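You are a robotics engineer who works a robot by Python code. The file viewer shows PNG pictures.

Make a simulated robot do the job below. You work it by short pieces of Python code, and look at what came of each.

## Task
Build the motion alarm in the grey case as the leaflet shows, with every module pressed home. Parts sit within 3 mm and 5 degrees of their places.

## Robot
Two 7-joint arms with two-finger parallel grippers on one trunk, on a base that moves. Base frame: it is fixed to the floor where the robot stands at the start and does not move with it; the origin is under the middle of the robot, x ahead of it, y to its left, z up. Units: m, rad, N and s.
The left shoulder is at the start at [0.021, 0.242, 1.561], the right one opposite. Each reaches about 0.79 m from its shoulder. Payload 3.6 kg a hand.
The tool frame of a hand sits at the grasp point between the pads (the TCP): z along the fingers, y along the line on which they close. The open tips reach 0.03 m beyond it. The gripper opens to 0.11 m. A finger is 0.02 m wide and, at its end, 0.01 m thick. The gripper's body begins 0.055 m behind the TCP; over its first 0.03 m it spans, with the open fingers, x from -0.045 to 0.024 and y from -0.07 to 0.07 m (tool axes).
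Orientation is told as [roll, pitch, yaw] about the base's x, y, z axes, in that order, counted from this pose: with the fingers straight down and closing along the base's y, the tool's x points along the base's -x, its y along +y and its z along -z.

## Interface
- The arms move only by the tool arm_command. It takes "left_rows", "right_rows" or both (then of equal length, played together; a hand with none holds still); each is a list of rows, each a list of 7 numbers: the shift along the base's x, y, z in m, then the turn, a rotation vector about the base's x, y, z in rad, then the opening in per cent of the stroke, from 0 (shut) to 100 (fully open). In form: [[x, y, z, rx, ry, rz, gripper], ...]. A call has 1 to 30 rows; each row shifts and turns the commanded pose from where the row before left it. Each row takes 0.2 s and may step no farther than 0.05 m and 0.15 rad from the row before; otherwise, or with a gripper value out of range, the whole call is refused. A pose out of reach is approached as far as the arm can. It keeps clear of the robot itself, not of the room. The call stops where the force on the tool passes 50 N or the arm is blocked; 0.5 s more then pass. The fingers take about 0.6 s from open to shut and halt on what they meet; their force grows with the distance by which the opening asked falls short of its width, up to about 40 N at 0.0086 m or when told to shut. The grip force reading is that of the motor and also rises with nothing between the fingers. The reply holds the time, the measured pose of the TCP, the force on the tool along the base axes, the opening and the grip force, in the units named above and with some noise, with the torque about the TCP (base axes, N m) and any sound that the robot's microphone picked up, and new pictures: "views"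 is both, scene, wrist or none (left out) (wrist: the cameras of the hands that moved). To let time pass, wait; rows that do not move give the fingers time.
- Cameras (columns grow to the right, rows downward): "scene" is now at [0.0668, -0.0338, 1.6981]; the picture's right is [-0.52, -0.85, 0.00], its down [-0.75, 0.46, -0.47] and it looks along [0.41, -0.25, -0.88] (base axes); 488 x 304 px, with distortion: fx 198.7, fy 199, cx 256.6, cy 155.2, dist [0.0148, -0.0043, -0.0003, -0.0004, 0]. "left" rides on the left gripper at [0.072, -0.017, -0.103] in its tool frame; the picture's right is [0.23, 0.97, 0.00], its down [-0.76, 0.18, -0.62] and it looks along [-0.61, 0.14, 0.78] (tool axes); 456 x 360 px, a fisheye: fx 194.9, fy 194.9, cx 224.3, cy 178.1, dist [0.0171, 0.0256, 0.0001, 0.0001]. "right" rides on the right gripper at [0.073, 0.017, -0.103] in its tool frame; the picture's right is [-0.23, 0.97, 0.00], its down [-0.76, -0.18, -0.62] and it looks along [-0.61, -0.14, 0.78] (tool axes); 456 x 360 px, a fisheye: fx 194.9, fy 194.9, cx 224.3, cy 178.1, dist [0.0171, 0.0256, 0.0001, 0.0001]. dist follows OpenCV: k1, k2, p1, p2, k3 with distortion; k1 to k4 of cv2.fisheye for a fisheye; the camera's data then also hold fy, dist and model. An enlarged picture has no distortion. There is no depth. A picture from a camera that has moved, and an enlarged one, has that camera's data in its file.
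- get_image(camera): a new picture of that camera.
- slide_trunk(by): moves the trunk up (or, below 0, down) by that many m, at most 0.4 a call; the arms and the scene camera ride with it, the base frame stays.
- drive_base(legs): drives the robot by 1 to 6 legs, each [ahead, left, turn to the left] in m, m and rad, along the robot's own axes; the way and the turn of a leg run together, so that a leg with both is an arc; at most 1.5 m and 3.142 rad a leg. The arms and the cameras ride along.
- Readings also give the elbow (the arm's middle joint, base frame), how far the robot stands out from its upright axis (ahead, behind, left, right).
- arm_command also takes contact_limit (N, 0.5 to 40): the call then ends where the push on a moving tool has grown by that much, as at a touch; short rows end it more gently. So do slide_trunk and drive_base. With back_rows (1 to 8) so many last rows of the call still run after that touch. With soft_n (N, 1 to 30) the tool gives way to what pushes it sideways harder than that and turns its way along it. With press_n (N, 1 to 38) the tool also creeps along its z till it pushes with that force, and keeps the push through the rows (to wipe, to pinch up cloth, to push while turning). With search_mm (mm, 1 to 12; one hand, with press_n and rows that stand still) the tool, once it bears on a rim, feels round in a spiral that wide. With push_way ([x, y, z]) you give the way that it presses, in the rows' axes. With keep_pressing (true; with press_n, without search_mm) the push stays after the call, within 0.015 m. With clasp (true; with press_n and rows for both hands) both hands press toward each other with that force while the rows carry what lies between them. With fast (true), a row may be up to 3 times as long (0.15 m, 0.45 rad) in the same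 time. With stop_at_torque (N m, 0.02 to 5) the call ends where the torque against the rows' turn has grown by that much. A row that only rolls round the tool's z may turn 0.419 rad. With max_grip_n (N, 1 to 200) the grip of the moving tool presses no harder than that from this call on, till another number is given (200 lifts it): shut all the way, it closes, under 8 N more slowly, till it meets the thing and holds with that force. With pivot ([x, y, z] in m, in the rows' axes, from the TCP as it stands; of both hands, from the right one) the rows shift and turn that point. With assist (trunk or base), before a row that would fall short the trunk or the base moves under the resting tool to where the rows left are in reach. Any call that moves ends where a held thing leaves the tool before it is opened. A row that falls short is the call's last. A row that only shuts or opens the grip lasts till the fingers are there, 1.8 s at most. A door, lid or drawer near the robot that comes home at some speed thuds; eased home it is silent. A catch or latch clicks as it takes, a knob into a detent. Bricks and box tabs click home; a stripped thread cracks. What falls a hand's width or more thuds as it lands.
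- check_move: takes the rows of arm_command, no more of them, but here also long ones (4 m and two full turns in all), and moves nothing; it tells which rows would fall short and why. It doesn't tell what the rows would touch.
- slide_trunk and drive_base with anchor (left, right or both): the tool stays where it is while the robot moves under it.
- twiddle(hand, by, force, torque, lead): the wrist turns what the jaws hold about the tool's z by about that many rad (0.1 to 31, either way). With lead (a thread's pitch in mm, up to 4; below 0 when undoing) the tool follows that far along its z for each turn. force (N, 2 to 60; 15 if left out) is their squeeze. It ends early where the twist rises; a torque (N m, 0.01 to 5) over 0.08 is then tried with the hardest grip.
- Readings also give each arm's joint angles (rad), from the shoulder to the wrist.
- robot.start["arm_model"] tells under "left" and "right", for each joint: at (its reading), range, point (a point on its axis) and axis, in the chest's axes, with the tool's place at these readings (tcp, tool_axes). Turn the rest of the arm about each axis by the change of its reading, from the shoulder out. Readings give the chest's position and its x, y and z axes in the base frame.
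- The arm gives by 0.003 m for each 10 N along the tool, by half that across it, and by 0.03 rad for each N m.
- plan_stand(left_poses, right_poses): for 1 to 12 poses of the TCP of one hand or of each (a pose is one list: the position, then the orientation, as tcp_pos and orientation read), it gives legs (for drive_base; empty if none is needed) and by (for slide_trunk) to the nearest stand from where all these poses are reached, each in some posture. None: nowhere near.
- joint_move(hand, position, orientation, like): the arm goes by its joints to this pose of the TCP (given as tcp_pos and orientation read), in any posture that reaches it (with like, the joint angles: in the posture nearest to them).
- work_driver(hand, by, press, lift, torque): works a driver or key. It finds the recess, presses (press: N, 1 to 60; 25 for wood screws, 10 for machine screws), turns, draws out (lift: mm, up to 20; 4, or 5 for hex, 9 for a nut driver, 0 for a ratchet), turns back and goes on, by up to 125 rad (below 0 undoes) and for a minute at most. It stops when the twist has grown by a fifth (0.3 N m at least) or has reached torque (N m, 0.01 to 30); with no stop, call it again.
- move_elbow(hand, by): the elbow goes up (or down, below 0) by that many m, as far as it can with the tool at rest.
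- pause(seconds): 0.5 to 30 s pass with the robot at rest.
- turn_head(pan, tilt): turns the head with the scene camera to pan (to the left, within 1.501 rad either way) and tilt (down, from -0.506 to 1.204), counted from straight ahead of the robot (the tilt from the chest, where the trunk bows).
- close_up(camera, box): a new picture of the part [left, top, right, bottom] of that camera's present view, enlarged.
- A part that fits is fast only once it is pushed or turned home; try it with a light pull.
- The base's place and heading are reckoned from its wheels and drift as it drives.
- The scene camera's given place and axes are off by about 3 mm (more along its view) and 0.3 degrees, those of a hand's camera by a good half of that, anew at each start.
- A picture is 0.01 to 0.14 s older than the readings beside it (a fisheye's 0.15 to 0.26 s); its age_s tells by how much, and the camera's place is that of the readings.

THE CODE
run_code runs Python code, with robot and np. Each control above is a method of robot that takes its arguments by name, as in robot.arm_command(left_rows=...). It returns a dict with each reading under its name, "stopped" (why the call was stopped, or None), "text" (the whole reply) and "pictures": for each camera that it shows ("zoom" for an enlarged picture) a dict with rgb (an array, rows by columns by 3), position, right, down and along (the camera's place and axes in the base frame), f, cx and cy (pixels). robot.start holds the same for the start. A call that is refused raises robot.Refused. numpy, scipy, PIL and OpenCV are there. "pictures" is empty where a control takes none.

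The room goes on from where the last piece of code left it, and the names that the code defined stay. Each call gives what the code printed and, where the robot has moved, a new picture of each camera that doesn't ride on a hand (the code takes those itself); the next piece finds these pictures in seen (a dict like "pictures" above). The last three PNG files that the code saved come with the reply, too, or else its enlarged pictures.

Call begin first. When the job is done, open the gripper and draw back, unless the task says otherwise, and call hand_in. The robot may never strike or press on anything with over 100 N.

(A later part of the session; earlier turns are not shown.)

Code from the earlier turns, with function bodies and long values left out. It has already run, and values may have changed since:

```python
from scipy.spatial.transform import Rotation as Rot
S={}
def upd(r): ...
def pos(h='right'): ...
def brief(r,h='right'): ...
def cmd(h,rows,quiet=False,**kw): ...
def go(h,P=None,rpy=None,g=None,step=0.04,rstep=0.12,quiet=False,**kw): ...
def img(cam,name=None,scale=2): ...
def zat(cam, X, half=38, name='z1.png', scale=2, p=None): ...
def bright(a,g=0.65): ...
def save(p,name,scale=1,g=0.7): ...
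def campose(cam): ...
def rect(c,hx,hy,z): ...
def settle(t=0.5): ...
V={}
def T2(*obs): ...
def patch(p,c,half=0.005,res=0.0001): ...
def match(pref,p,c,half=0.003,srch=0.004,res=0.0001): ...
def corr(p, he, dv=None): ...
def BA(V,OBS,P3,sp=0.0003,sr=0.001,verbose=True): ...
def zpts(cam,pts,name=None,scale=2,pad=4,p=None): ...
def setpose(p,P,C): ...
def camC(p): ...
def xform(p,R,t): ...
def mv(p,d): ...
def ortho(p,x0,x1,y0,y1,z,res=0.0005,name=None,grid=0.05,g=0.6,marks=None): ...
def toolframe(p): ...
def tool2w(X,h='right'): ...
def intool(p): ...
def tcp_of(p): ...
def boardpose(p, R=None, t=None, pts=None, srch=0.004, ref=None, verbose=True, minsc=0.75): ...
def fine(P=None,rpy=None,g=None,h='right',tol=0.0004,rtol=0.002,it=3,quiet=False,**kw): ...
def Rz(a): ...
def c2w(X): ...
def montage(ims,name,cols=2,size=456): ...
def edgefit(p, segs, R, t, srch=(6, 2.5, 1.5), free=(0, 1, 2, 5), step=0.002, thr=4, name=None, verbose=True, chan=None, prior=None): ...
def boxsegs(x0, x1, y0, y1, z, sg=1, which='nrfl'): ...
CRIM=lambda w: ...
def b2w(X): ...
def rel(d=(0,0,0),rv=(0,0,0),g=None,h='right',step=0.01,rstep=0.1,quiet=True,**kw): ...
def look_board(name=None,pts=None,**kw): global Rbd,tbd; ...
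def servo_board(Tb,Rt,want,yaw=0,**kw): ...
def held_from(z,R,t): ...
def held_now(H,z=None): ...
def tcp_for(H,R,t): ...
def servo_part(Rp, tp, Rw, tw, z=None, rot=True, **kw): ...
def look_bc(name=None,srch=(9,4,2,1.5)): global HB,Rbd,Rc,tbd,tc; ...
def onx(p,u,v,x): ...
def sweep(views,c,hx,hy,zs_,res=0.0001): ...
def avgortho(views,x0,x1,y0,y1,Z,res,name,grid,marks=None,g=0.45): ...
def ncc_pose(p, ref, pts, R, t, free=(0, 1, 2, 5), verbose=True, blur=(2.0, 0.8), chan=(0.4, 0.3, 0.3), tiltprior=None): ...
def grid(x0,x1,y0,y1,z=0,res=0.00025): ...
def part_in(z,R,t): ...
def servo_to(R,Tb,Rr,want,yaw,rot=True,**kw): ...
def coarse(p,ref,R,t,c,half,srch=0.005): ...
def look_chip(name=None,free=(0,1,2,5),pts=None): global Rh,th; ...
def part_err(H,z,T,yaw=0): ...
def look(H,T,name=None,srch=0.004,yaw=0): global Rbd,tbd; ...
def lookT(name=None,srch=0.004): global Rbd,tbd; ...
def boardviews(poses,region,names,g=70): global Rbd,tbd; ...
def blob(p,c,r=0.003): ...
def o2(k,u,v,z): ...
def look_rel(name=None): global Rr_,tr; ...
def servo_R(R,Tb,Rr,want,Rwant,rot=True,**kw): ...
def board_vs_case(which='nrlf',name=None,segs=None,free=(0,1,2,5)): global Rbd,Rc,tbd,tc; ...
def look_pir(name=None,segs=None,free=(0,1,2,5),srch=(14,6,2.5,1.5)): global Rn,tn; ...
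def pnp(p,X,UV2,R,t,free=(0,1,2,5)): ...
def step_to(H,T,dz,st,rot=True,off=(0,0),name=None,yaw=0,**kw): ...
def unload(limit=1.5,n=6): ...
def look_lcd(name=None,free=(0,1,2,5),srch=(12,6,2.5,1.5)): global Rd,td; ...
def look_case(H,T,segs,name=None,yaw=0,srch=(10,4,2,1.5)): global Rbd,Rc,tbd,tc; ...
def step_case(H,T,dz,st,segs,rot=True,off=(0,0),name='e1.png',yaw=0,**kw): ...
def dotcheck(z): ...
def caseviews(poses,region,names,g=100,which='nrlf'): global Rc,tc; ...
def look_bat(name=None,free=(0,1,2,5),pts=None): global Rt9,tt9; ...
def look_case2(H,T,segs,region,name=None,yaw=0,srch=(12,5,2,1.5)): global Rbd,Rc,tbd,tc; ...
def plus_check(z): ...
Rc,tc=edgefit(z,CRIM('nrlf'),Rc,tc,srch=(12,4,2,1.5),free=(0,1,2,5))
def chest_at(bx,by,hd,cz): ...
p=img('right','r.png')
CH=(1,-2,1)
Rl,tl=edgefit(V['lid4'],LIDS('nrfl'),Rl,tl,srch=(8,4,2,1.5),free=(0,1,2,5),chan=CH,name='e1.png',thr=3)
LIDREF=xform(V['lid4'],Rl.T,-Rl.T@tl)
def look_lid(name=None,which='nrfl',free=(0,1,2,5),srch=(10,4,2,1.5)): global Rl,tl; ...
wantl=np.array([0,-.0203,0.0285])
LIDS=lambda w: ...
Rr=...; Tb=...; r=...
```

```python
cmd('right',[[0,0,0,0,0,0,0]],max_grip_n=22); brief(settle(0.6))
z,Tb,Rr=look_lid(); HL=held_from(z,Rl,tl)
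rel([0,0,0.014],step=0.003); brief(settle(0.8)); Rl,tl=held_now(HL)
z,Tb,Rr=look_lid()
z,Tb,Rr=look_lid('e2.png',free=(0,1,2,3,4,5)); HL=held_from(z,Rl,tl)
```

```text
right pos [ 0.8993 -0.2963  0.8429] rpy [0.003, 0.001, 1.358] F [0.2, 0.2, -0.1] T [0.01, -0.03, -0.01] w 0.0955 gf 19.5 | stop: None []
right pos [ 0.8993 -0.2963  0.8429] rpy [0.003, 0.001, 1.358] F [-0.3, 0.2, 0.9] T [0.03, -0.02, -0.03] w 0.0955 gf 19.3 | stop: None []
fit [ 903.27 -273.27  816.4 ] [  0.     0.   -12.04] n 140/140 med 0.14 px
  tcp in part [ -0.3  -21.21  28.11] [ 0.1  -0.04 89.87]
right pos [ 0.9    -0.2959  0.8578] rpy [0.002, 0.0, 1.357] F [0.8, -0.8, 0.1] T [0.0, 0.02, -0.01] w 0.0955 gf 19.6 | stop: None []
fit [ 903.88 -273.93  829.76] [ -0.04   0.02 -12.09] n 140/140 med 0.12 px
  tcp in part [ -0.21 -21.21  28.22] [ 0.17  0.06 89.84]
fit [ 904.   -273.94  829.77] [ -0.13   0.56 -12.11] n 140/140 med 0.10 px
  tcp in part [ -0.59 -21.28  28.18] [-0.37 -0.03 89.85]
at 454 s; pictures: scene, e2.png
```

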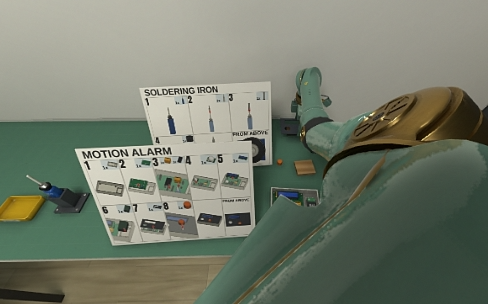

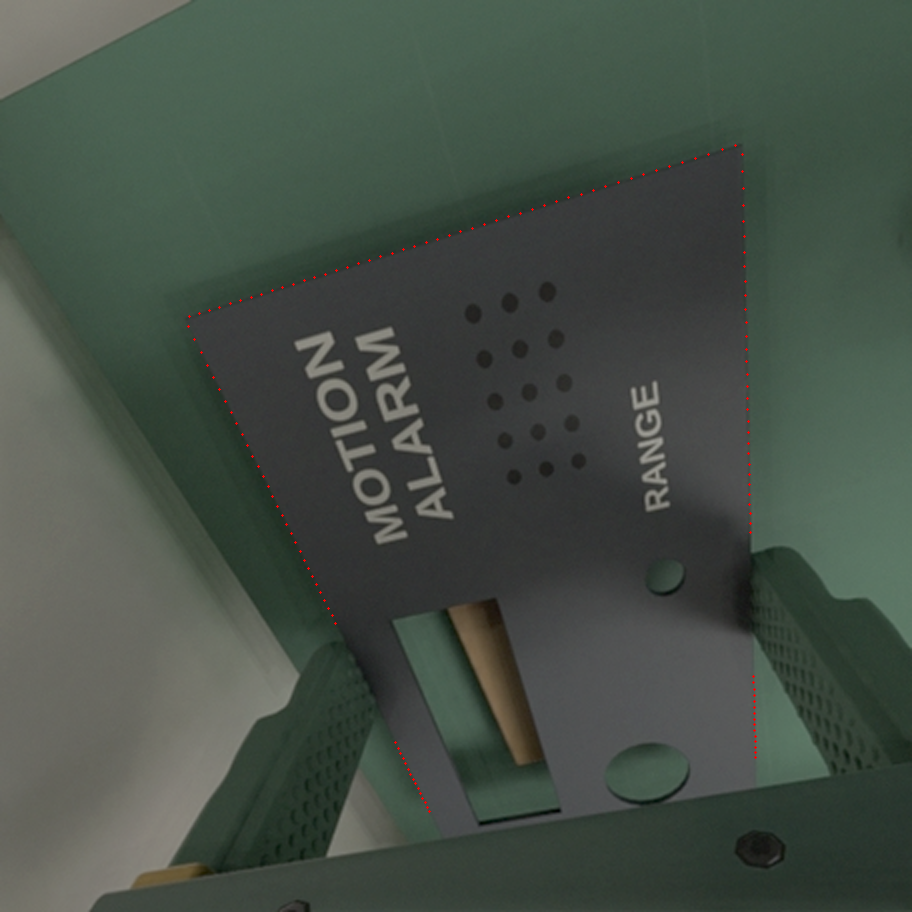

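```python
go('right',[0.89,-0.293,0.895],step=0.01,quiet=True)
go('right',[0.74,-0.265,0.90],step=0.015); print(S['right_joint angles'],S['right_elbow'])
r=upd(robot.slide_trunk(by=0.08,anchor='both')); brief(r)
r=upd(robot.drive_base(legs=[[0,0,-0.40]],anchor='right')); brief(r); print(S['robot x, y, heading'],S['right_joint angles'],S['right_elbow'])
r=upd(robot.turn_head(pan=-0.6,tilt=1.0))
go('right',[0.665,-0.24,0.90],[0,0,1.345],step=0.015); settle()
p=img('right','r.png')
```

```text
right pos [ 0.7418 -0.2662  0.9   ] rpy [0.002, -0.002, 1.357] F [0.1, 0.0, -0.9] T [-0.01, 0.02, 0.0] w 0.0955 gf 19.2 | stop: None []
[-0.042, 0.361, 0.782, 1.847, 2.405, 2.655, 0.778] [0.469, -0.2833, 0.9976]
right pos [ 0.7425 -0.2661  0.9001] rpy [0.002, -0.003, 1.357] F [-0.6, -0.2, -0.3] T [0.0, -0.02, -0.01] w 0.0955 gf 19.4 | stop: None []
right pos [ 0.7432 -0.2648  0.8999] rpy [0.004, -0.003, 1.355] F [-0.1, -0.3, -0.1] T [0.03, -0.03, -0.03] w 0.0955 gf 19.7 | stop: None []
[0.1931, -0.0311, 0.334] [0.456, 0.051, 0.494, 1.281, 2.292, 2.068, 0.932] [0.4569, -0.2273, 1.0905]
right pos [ 0.6645 -0.2429  0.9006] rpy [0.0, -0.004, 1.349] F [0.9, 0.2, 0.6] T [-0.06, -0.01, -0.03] w 0.0955 gf 19.2 | stop: None []
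at 467 s; pictures: scene, r.png
```

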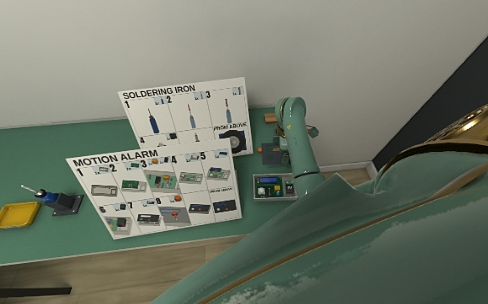

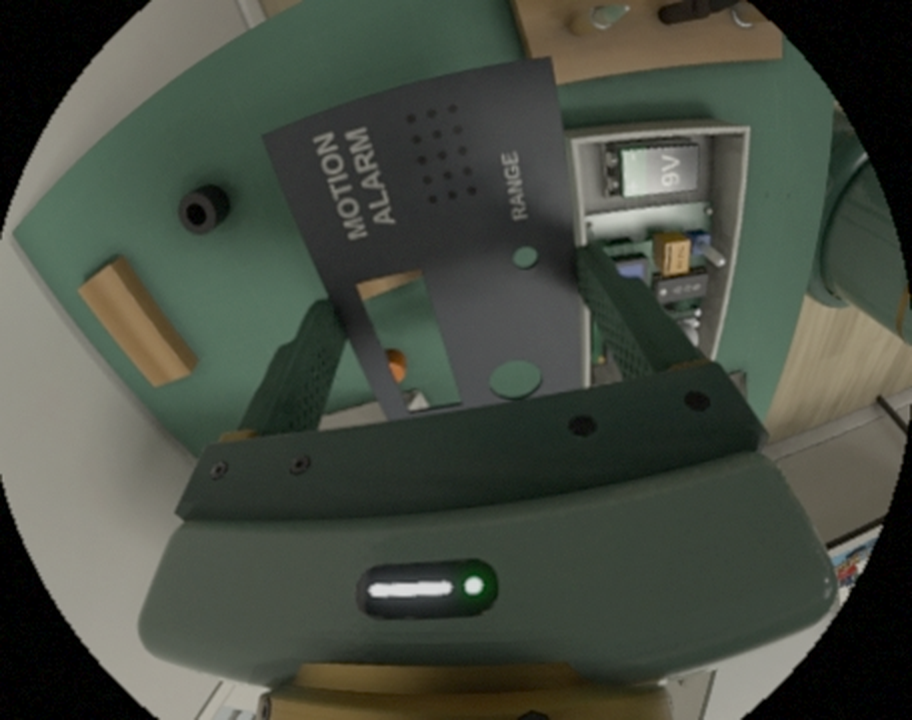

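```python
sg=boxsegs(-.0486,.0486,-.09925,.03,0.0207,1,'n')+boxsegs(-.0486,.0486,-.09925,.0587,0.0207,1,'r')+boxsegs(-.0486,.0486,-.09925,-.06,0.0207,1,'f')
z=zpts('right',c2w([[a,b,0.02] for a in(-.055,.055) for b in (.04,-.105)]))
Rc,tc=edgefit(z,sg,Rc,tc,srch=(14,6,2,1.5),free=(0,1,2,5),name='e1.png')
LID_T=np.array([0,0,0.0229])
Rl,tl=held_now(HL); z,Tb,Rr=look_lid(free=(0,1,2,5)); HL=held_from(z,Rl,tl)
P_,rpy_=tcp_for(HL,Rc,c2w(LID_T+[0,0,0.043])[0]); print(P_,rpy_)
go('right',[0.65,P_[1]-0.005,P_[2]],rpy_,step=0.015,quiet=True)
go('right',P_,rpy_,step=0.015,quiet=True)
P_,rpy_=tcp_for(HL,Rc,c2w(LID_T+[0,0,0.022])[0]); fine(P_,rpy_,it=1,step=0.006,contact_limit=5)
z=zpts('right',c2w([[a,b,0.04] for a in(-.054,.054) for b in (.05,-.104)]),'z1.png')
zsc=zpts('scene',c2w([[a,b,0.03] for a in(-.06,.06) for b in (.07,-.11)]),'z2.png')
```

```text
fit [ 567.6  -160.05  804.35] [  0.     0.   -13.01] n 131/131 med 0.06 px
fit [ 669.37 -220.27  873.1 ] [  0.2    0.49 -12.72] n 120/140 med 0.17 px
  tcp in part [ -0.64 -21.26  28.28] [-0.45  0.08 89.89]
[ 0.5622 -0.1806  0.8985] [-0.0078  0.0015  1.3417]
right pos [ 0.5608 -0.1791  0.8772] rpy [-0.011, 0.001, 1.345] F [-0.4, -0.1, 1.0] T [0.02, 0.0, 0.01] w 0.0955 gf 19.4 | stop: None []
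at 472 s; pictures: scene, e1.png, z1.png, z2.png
```

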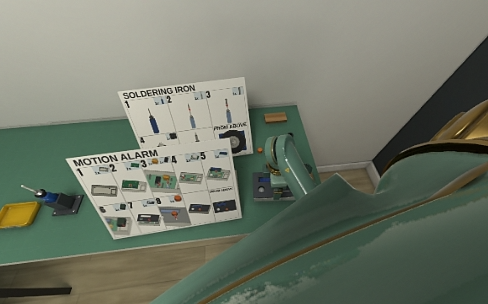

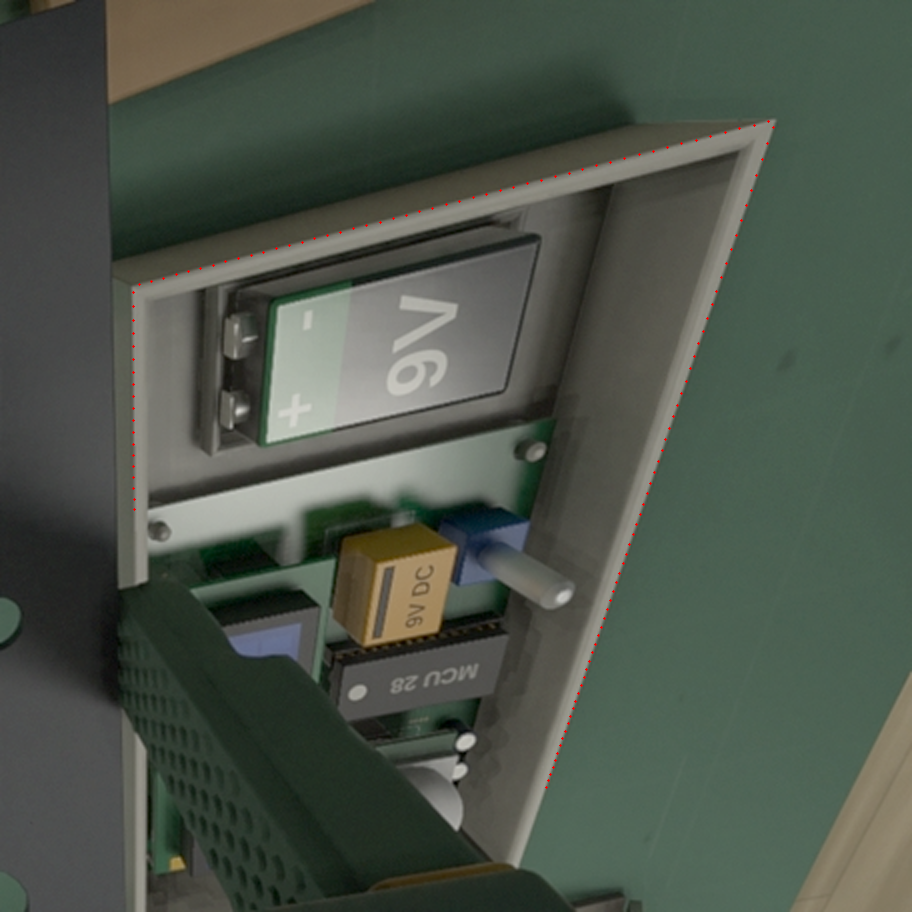

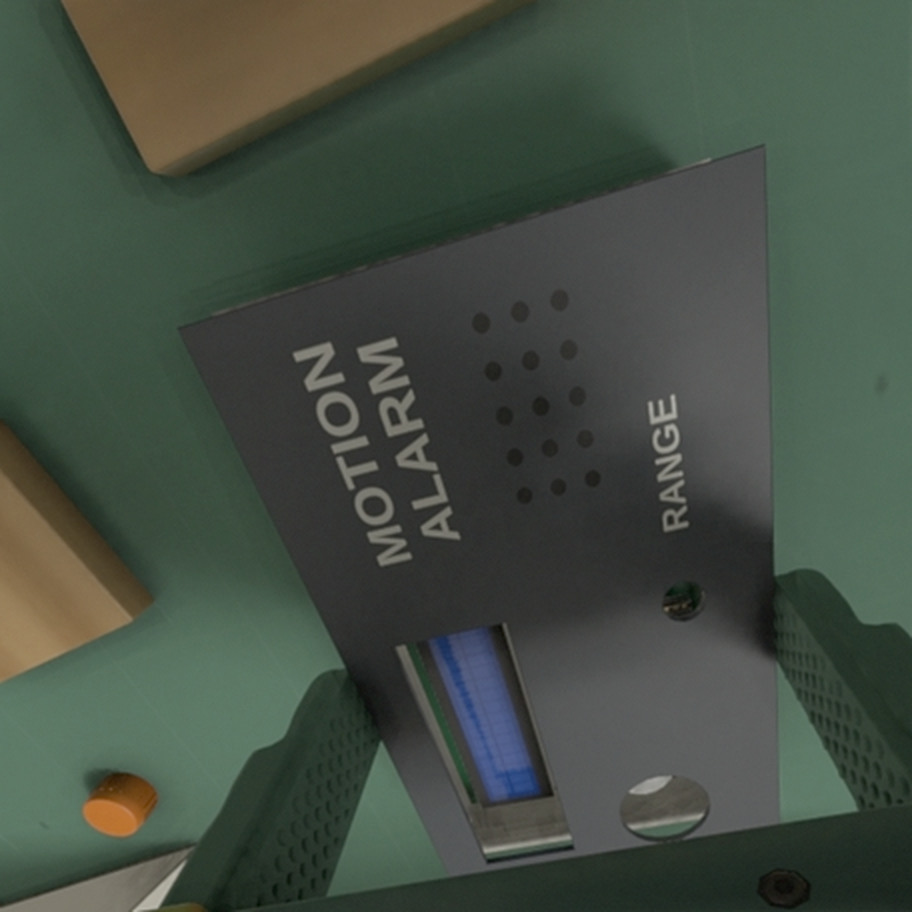

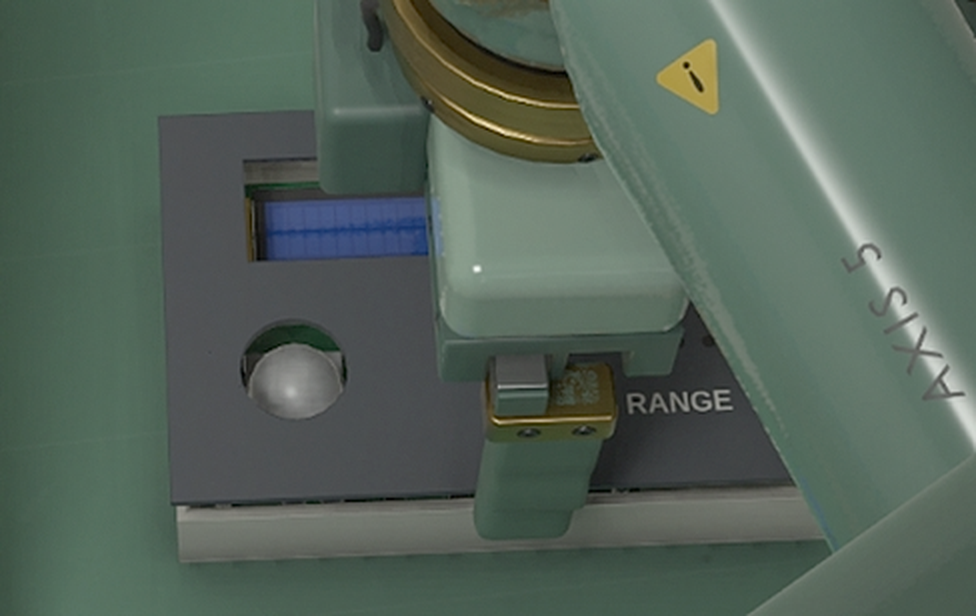

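```python
Rc1,tc1=pnp(z,[[.0486,-.09925,.0207],[-.0486,-.09925,.0207]],[(214,316),(711,158)],Rc,tc)
Rl,tl=held_now(HL,z); print('by corners',np.round(((tl-tc1)@Rc1-LID_T)*1000,2),np.degrees(Rot.from_matrix(Rc1.T@Rl).as_euler('xyz')))
ZS=0.0227
def scr(which,y0=-.015): return boxsegs(.02295-.0081,.02295+.0081,y0,.0021+.0323,ZS,1,which)
Rc2,tc2=edgefit(z,scr('nfl')+boxsegs(-.047,.047,-.09925,.0587,.0207,1,'r'),Rc1,tc1,srch=(3,1.5,1.5),free=(0,1,2,5),chan=(0,0,1),step=0.001,name='e1.png')
print('by edges',np.round(((tl-tc2)@Rc2-LID_T)*1000,2),np.degrees(Rot.from_matrix(Rc2.T@Rl).as_euler('xyz')))
def scene_check(dz,name=None):
    s=zpts('scene',c2w([[a,b,0.03] for a in(-.06,.06) for b in (.07,-.11)]))
    # the case's foot (near and left faces) and the lid's top edges
    Rk,tk=edgefit(s,[((-.0486,.0587,-.0077),(-.0486,-.015,-.0077),1),((-.0486,-.045,-.0077),(-.0486,-.09,-.0077),1),((-.0486,.0587,.018),(-.0486,.0587,-.006),1)],Rc,tc,srch=(14,5,2,1.5),free=(0,1,5),step=0.001,name=name,verbose=False)
    Rq,tq=edgefit(s,boxsegs(-.0484,.0484,-.09925,.0587,0,1,'l')+boxsegs(-.0484,.0484,.025,.0587,0,1,'f'),Rk,tk+[0,0,LID_T[2]+dz],srch=(8,4,2,1.5),free=(0,1,5),step=0.001,chan=CH,verbose=False,name=name and 'b'+name)
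    print('  scene: lid off',np.round(((tq-tk)@Rk-LID_T)*1000,2),round(np.degrees(Rot.from_matrix(Rk.T@Rq).as_euler('xyz')[2]),2))
Rc,tc=Rc2,tc2
scene_check(((tl-tc2)@Rc2-LID_T)[2],'e2.png')
```

```text
pnp [ 567.75 -161.24  803.86] [  0.     0.   -12.56] [ 0. -0. -0. -0.]
by corners [-3.14  1.17 21.14] [-0.0556 -0.1956 -0.2036]
fit [ 568.56 -161.12  803.12] [  0.     0.   -12.74] n 177/208 med 0.21 px
by edges [-3.91  0.86 21.87] [-0.0556 -0.1956 -0.03  ]
  scene: lid off [-3.99  1.47 21.87] 0.15
at 472 s; pictures: e1.png, e2.png, be2.png
```

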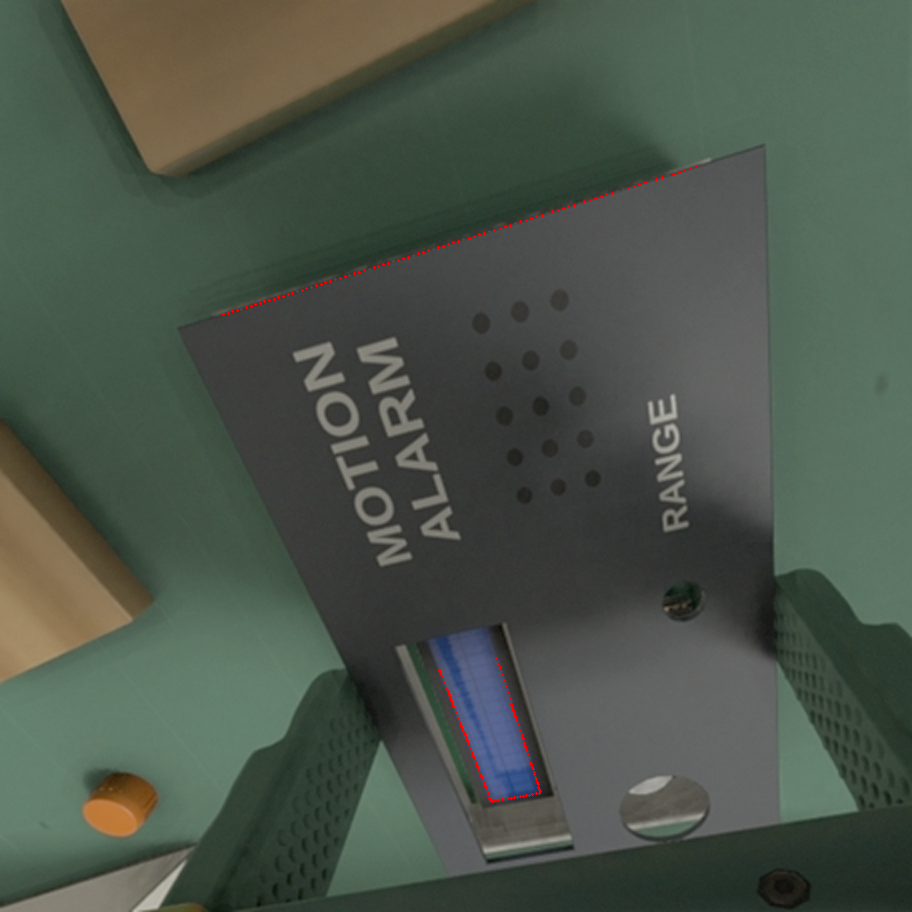

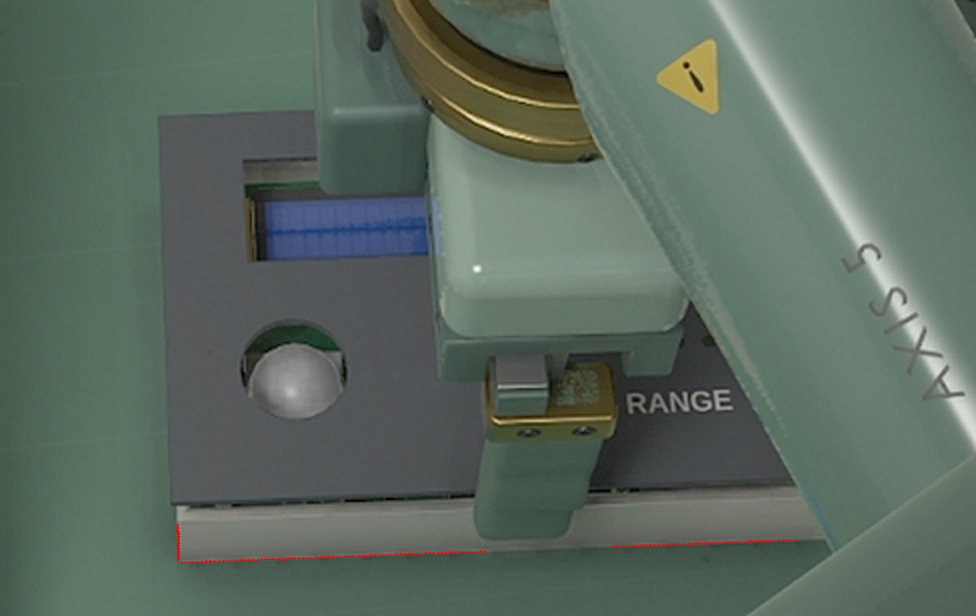

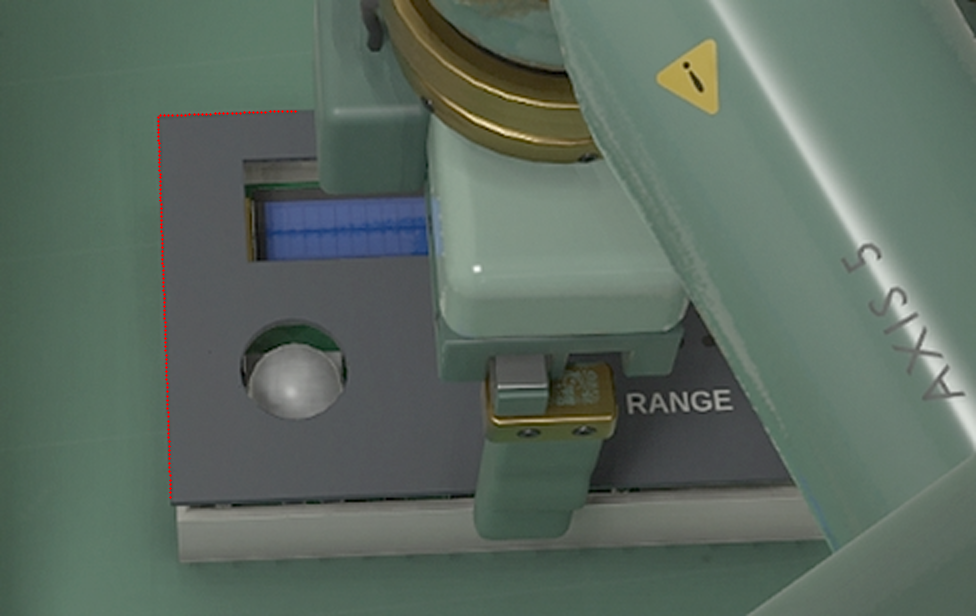

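```python
import inspect
print(pos(), Rc, tc)
```

```text
[ 0.5608 -0.1791  0.8772] [[ 0.9754  0.2205  0.    ]
 [-0.2205  0.9754  0.    ]
 [ 0.      0.      1.    ]] [ 0.5686 -0.1611  0.8031]
at 472 s; pictures: none, as the robot has not moved
```

```python
r=rel(Rc@np.array([0.0037,-0.0011,-0.005]),step=0.003,contact_limit=6); settle(0.5); print(pos())
scene_check(0.0165,'sc.png')
p=img('right','r.png')
```

```text
[ 0.5636 -0.1824  0.8727]
  scene: lid off [ 0.    0.54 16.5 ] 0.15
at 474 s; pictures: scene, sc.png, bsc.png, r.png
```

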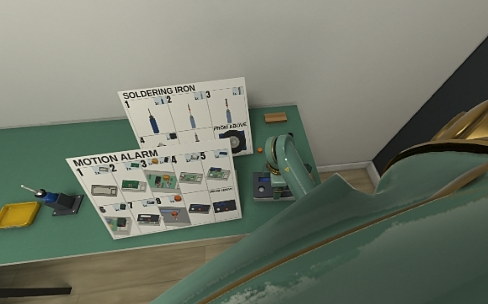

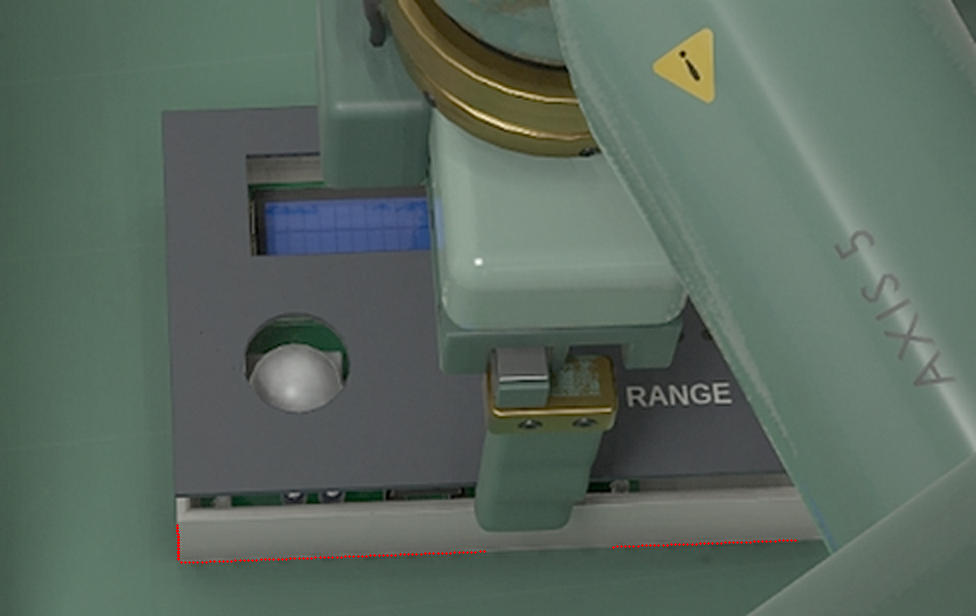

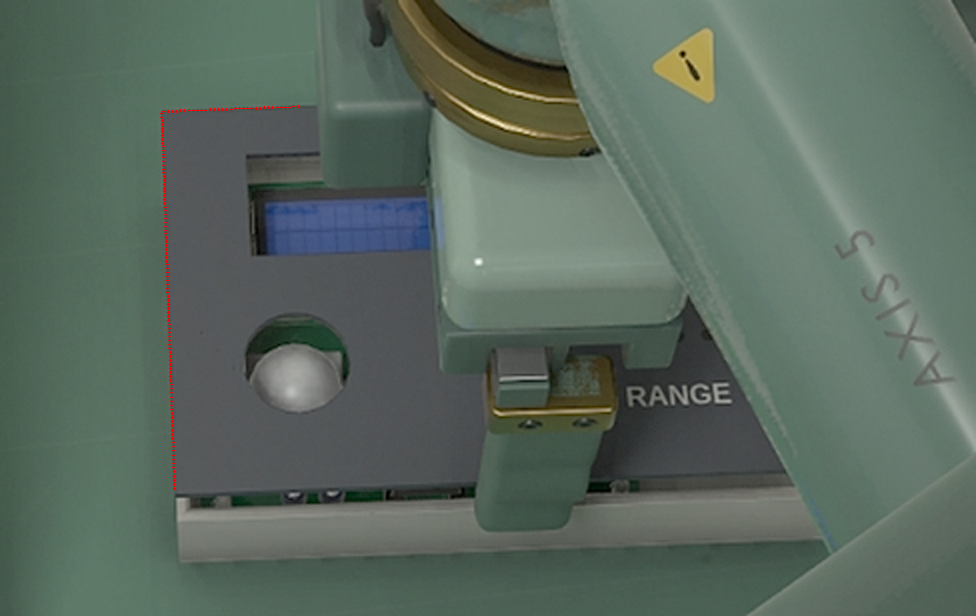

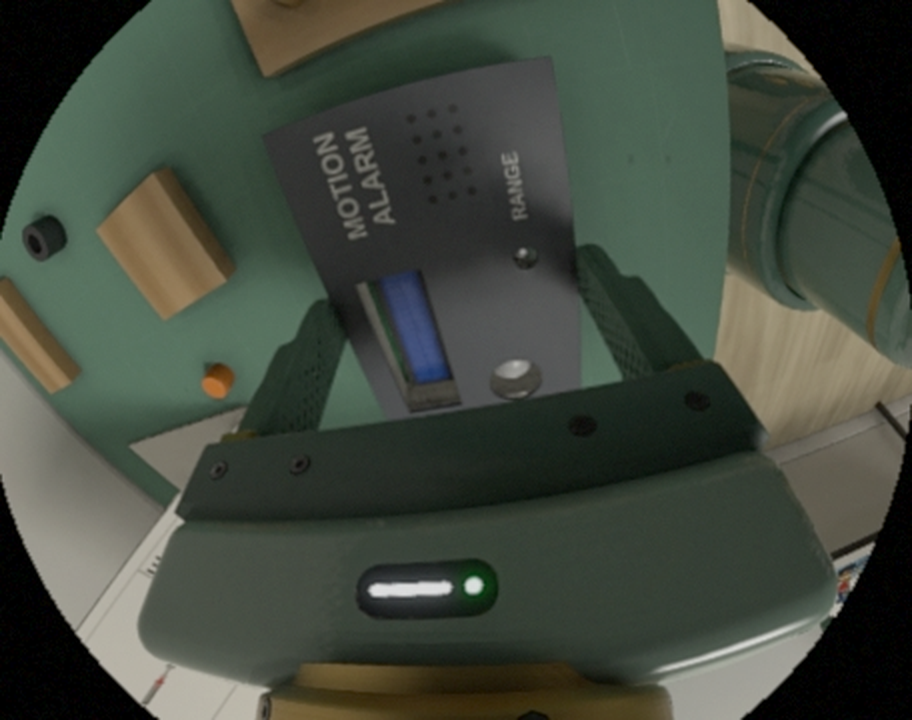

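```python
r=rel(Rc@np.array([0.0,-0.0003,-0.004]),step=0.002,contact_limit=6); settle(0.5); print(pos())
z=zpts('right',c2w([[-.0293+a,-.0302+b,0.034] for a in(-.012,.012) for b in (-.012,.012)]),'hole.png')
scene_check(0.0125)
```

```text
[ 0.5652 -0.1818  0.8696]
  scene: lid off [ 1.48  0.2  12.5 ] 0.21
at 475 s; pictures: scene, hole.png
```

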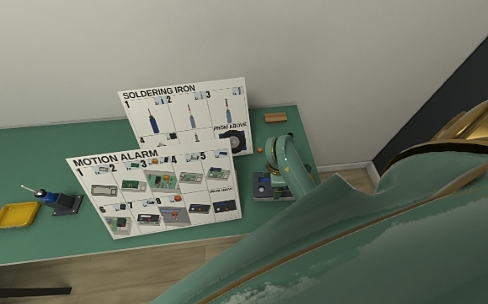

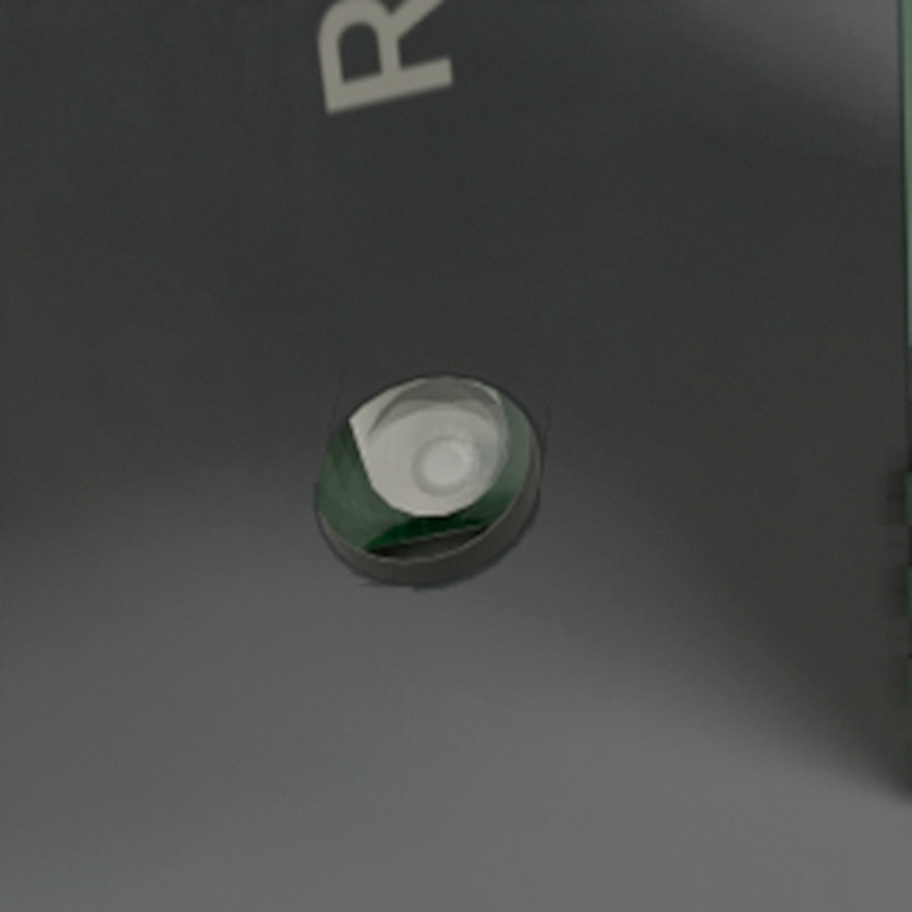

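```python
Rp,tp=held_now(HL,z); print('lid',np.round(((tp-tc)@Rc-LID_T)*1000,2),np.degrees(Rot.from_matrix(Rc.T@Rp).as_euler('xyz')))
h=o2(z,428,482,tp[2]); s=o2(z,446,465,tc[2]+0.0314)
print(np.round((h-tc)@Rc*1000,2),np.round((s-tc)@Rc*1000,2), np.round((h-tp)@Rp*1000,2))
print([np.round((o2(z,u,v,tp[2])-tc)@Rc*1000,2) for u,v in [(315,500),(542,460),(445,375),(410,589)]])
```

```text
lid [ 1.62 -1.92 14.27] [-0.0118 -0.2667 -0.0323]
[-27.93 -32.64  37.17] [-29.31 -30.45  31.4 ] [-29.53 -30.73   0.13]
[array([-23.36, -32.89,  37.17]), array([-32.52, -32.55,  37.17]), array([-29.07, -37.02,  37.17]), array([-26.7 , -28.08,  37.17])]
at 475 s; pictures: none, as the robot has not moved
```

```python
r=rel(Rc@np.array([-0.0014,0.0007,-0.003]),step=0.002,contact_limit=6); settle(0.5); print(pos(), S['right_force'] if 'right_force' in S else [k for k in S if 'force' in k])
z=zpts('right',c2w([[-.0293+a,-.0302+b,0.032] for a in(-.012,.012) for b in (-.012,.012)]),'hole.png')
Rp,tp=held_now(HL,z); dz=((tp-tc)@Rc-LID_T); print('lid',np.round(dz*1000,2))
scene_check(0.0095)
```

```text
[ 0.5626 -0.1806  0.8668] ['left_wrist_force', 'left_finger_force', 'right_wrist_force', 'right_finger_force', 'left_mean force', 'right_mean force']
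lid [ 0.67  0.78 11.83]
  scene: lid off [-0.06  1.18  9.5 ] 0.16
at 477 s; pictures: scene, hole.png
```

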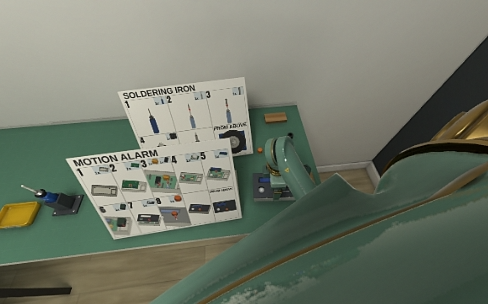

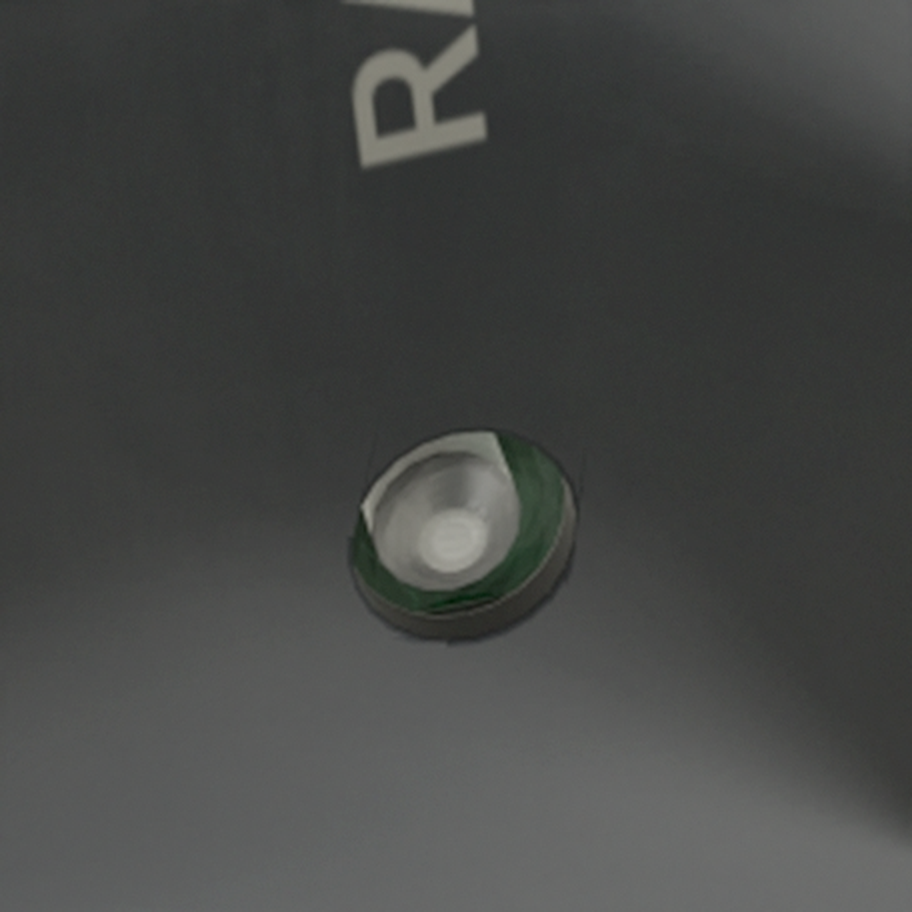

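```python
h=o2(z,464,535,tp[2]); s=o2(z,452,543,tc[2]+0.0314)
print(np.round((h-tc)@Rc*1000,2),np.round((s-tc)@Rc*1000,2), np.round((h-s)@Rc*1000,2))
r=rel(Rc@np.array([0.0,0.0,-0.003]),step=0.001,contact_limit=5); settle(0.5); print(pos(), S['right_mean force'])
z=zpts('right',c2w([[-.0293+a,-.0302+b,0.030] for a in(-.012,.012) for b in (-.012,.012)]),'hole.png')
Rp,tp=held_now(HL,z); dz=((tp-tc)@Rc-LID_T); print('lid',np.round(dz*1000,2))
scene_check(dz[2]-0.001,'sc.png')
```

```text
[-29.03 -29.9   34.73] [-28.83 -28.05  31.4 ] [-0.2  -1.85  3.33]
[ 0.5642 -0.182   0.863 ] [0.43, 0.37, -0.46]
lid [ 0.16 -0.44  8.61]
  scene: lid off [-0.44  0.62  7.61] 0.16
at 478 s; pictures: scene, hole.png, sc.png, bsc.png
```

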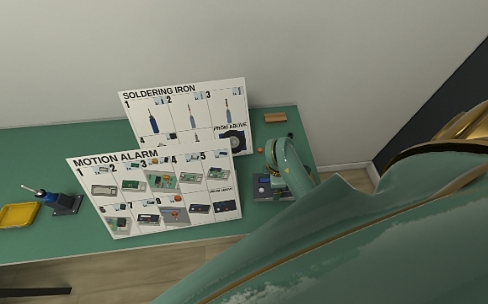

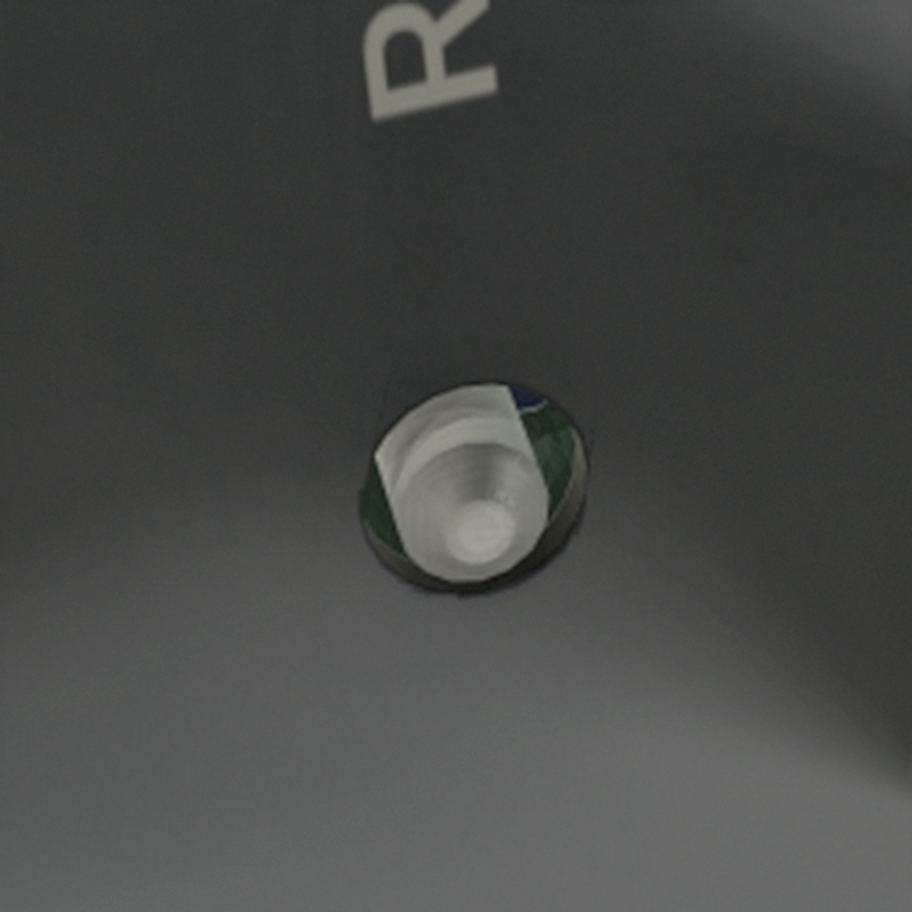

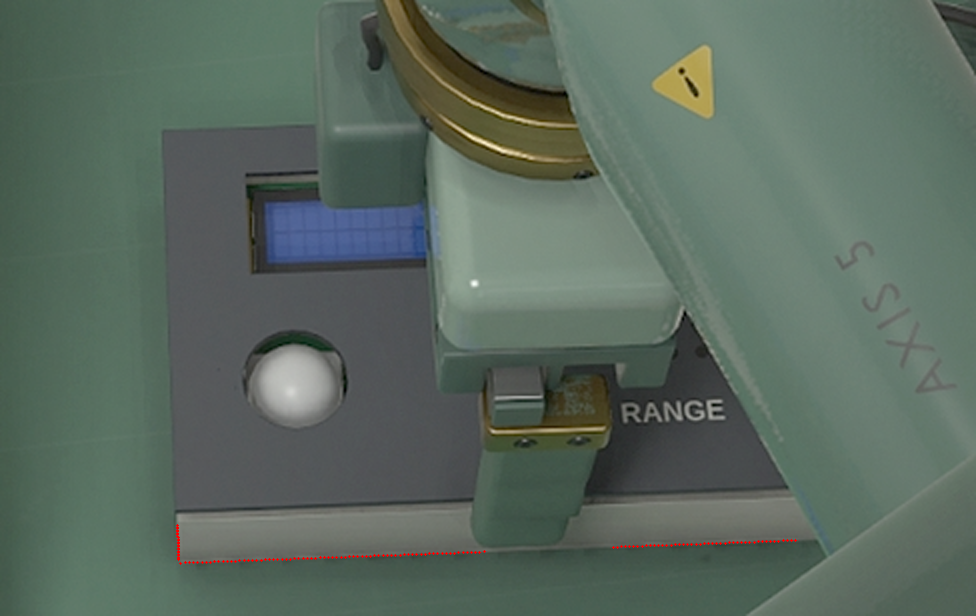

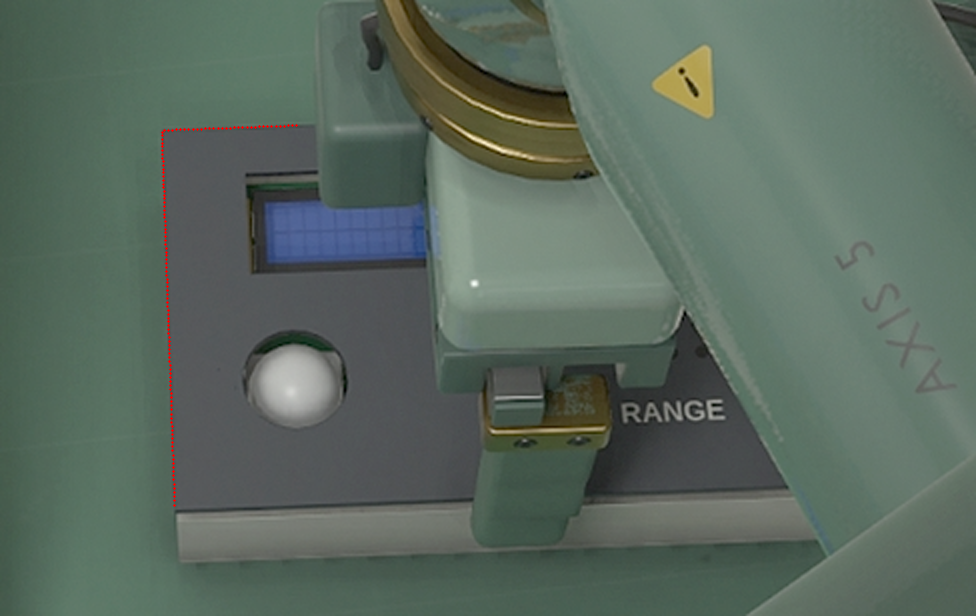

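```python
r=rel(Rc@np.array([0.0,0.0,-0.010]),step=0.001,contact_limit=6,quiet=False); settle(0.5); print(pos(), S['right_mean force'])
z=zpts('right',c2w([[-.0293+a,-.0302+b,0.026] for a in(-.022,.022) for b in (-.022,.022)]),'hole.png')
Rp,tp=held_now(HL,z); dz=((tp-tc)@Rc-LID_T); print('lid',np.round(dz*1000,2))
scene_check(dz[2]-0.001,'sc.png')
```

```text
right pos [ 0.5633 -0.1815  0.8587] rpy [-0.008, -0.002, 1.346] F [-0.2, -0.8, 1.6] T [0.02, -0.05, 0.02] w 0.0955 gf 19.6 | stop: stopped in row 7 (right hand): the force on the tool changed by as much as was asked; the commanded pose now lies on the row's line, as far along as the tool got ["stopped in row 7 (right hand): the force on the tool changed by as much as was asked; the commanded pose now lies on the row's line, as far along as the tool got"]
[ 0.563  -0.1814  0.8587] [0.66, -1.23, 0.8]
lid [0.19 0.24 3.85]
  scene: lid off [0.34 0.79 2.85] 0.17
at 481 s; pictures: scene, hole.png, sc.png, bsc.png
```

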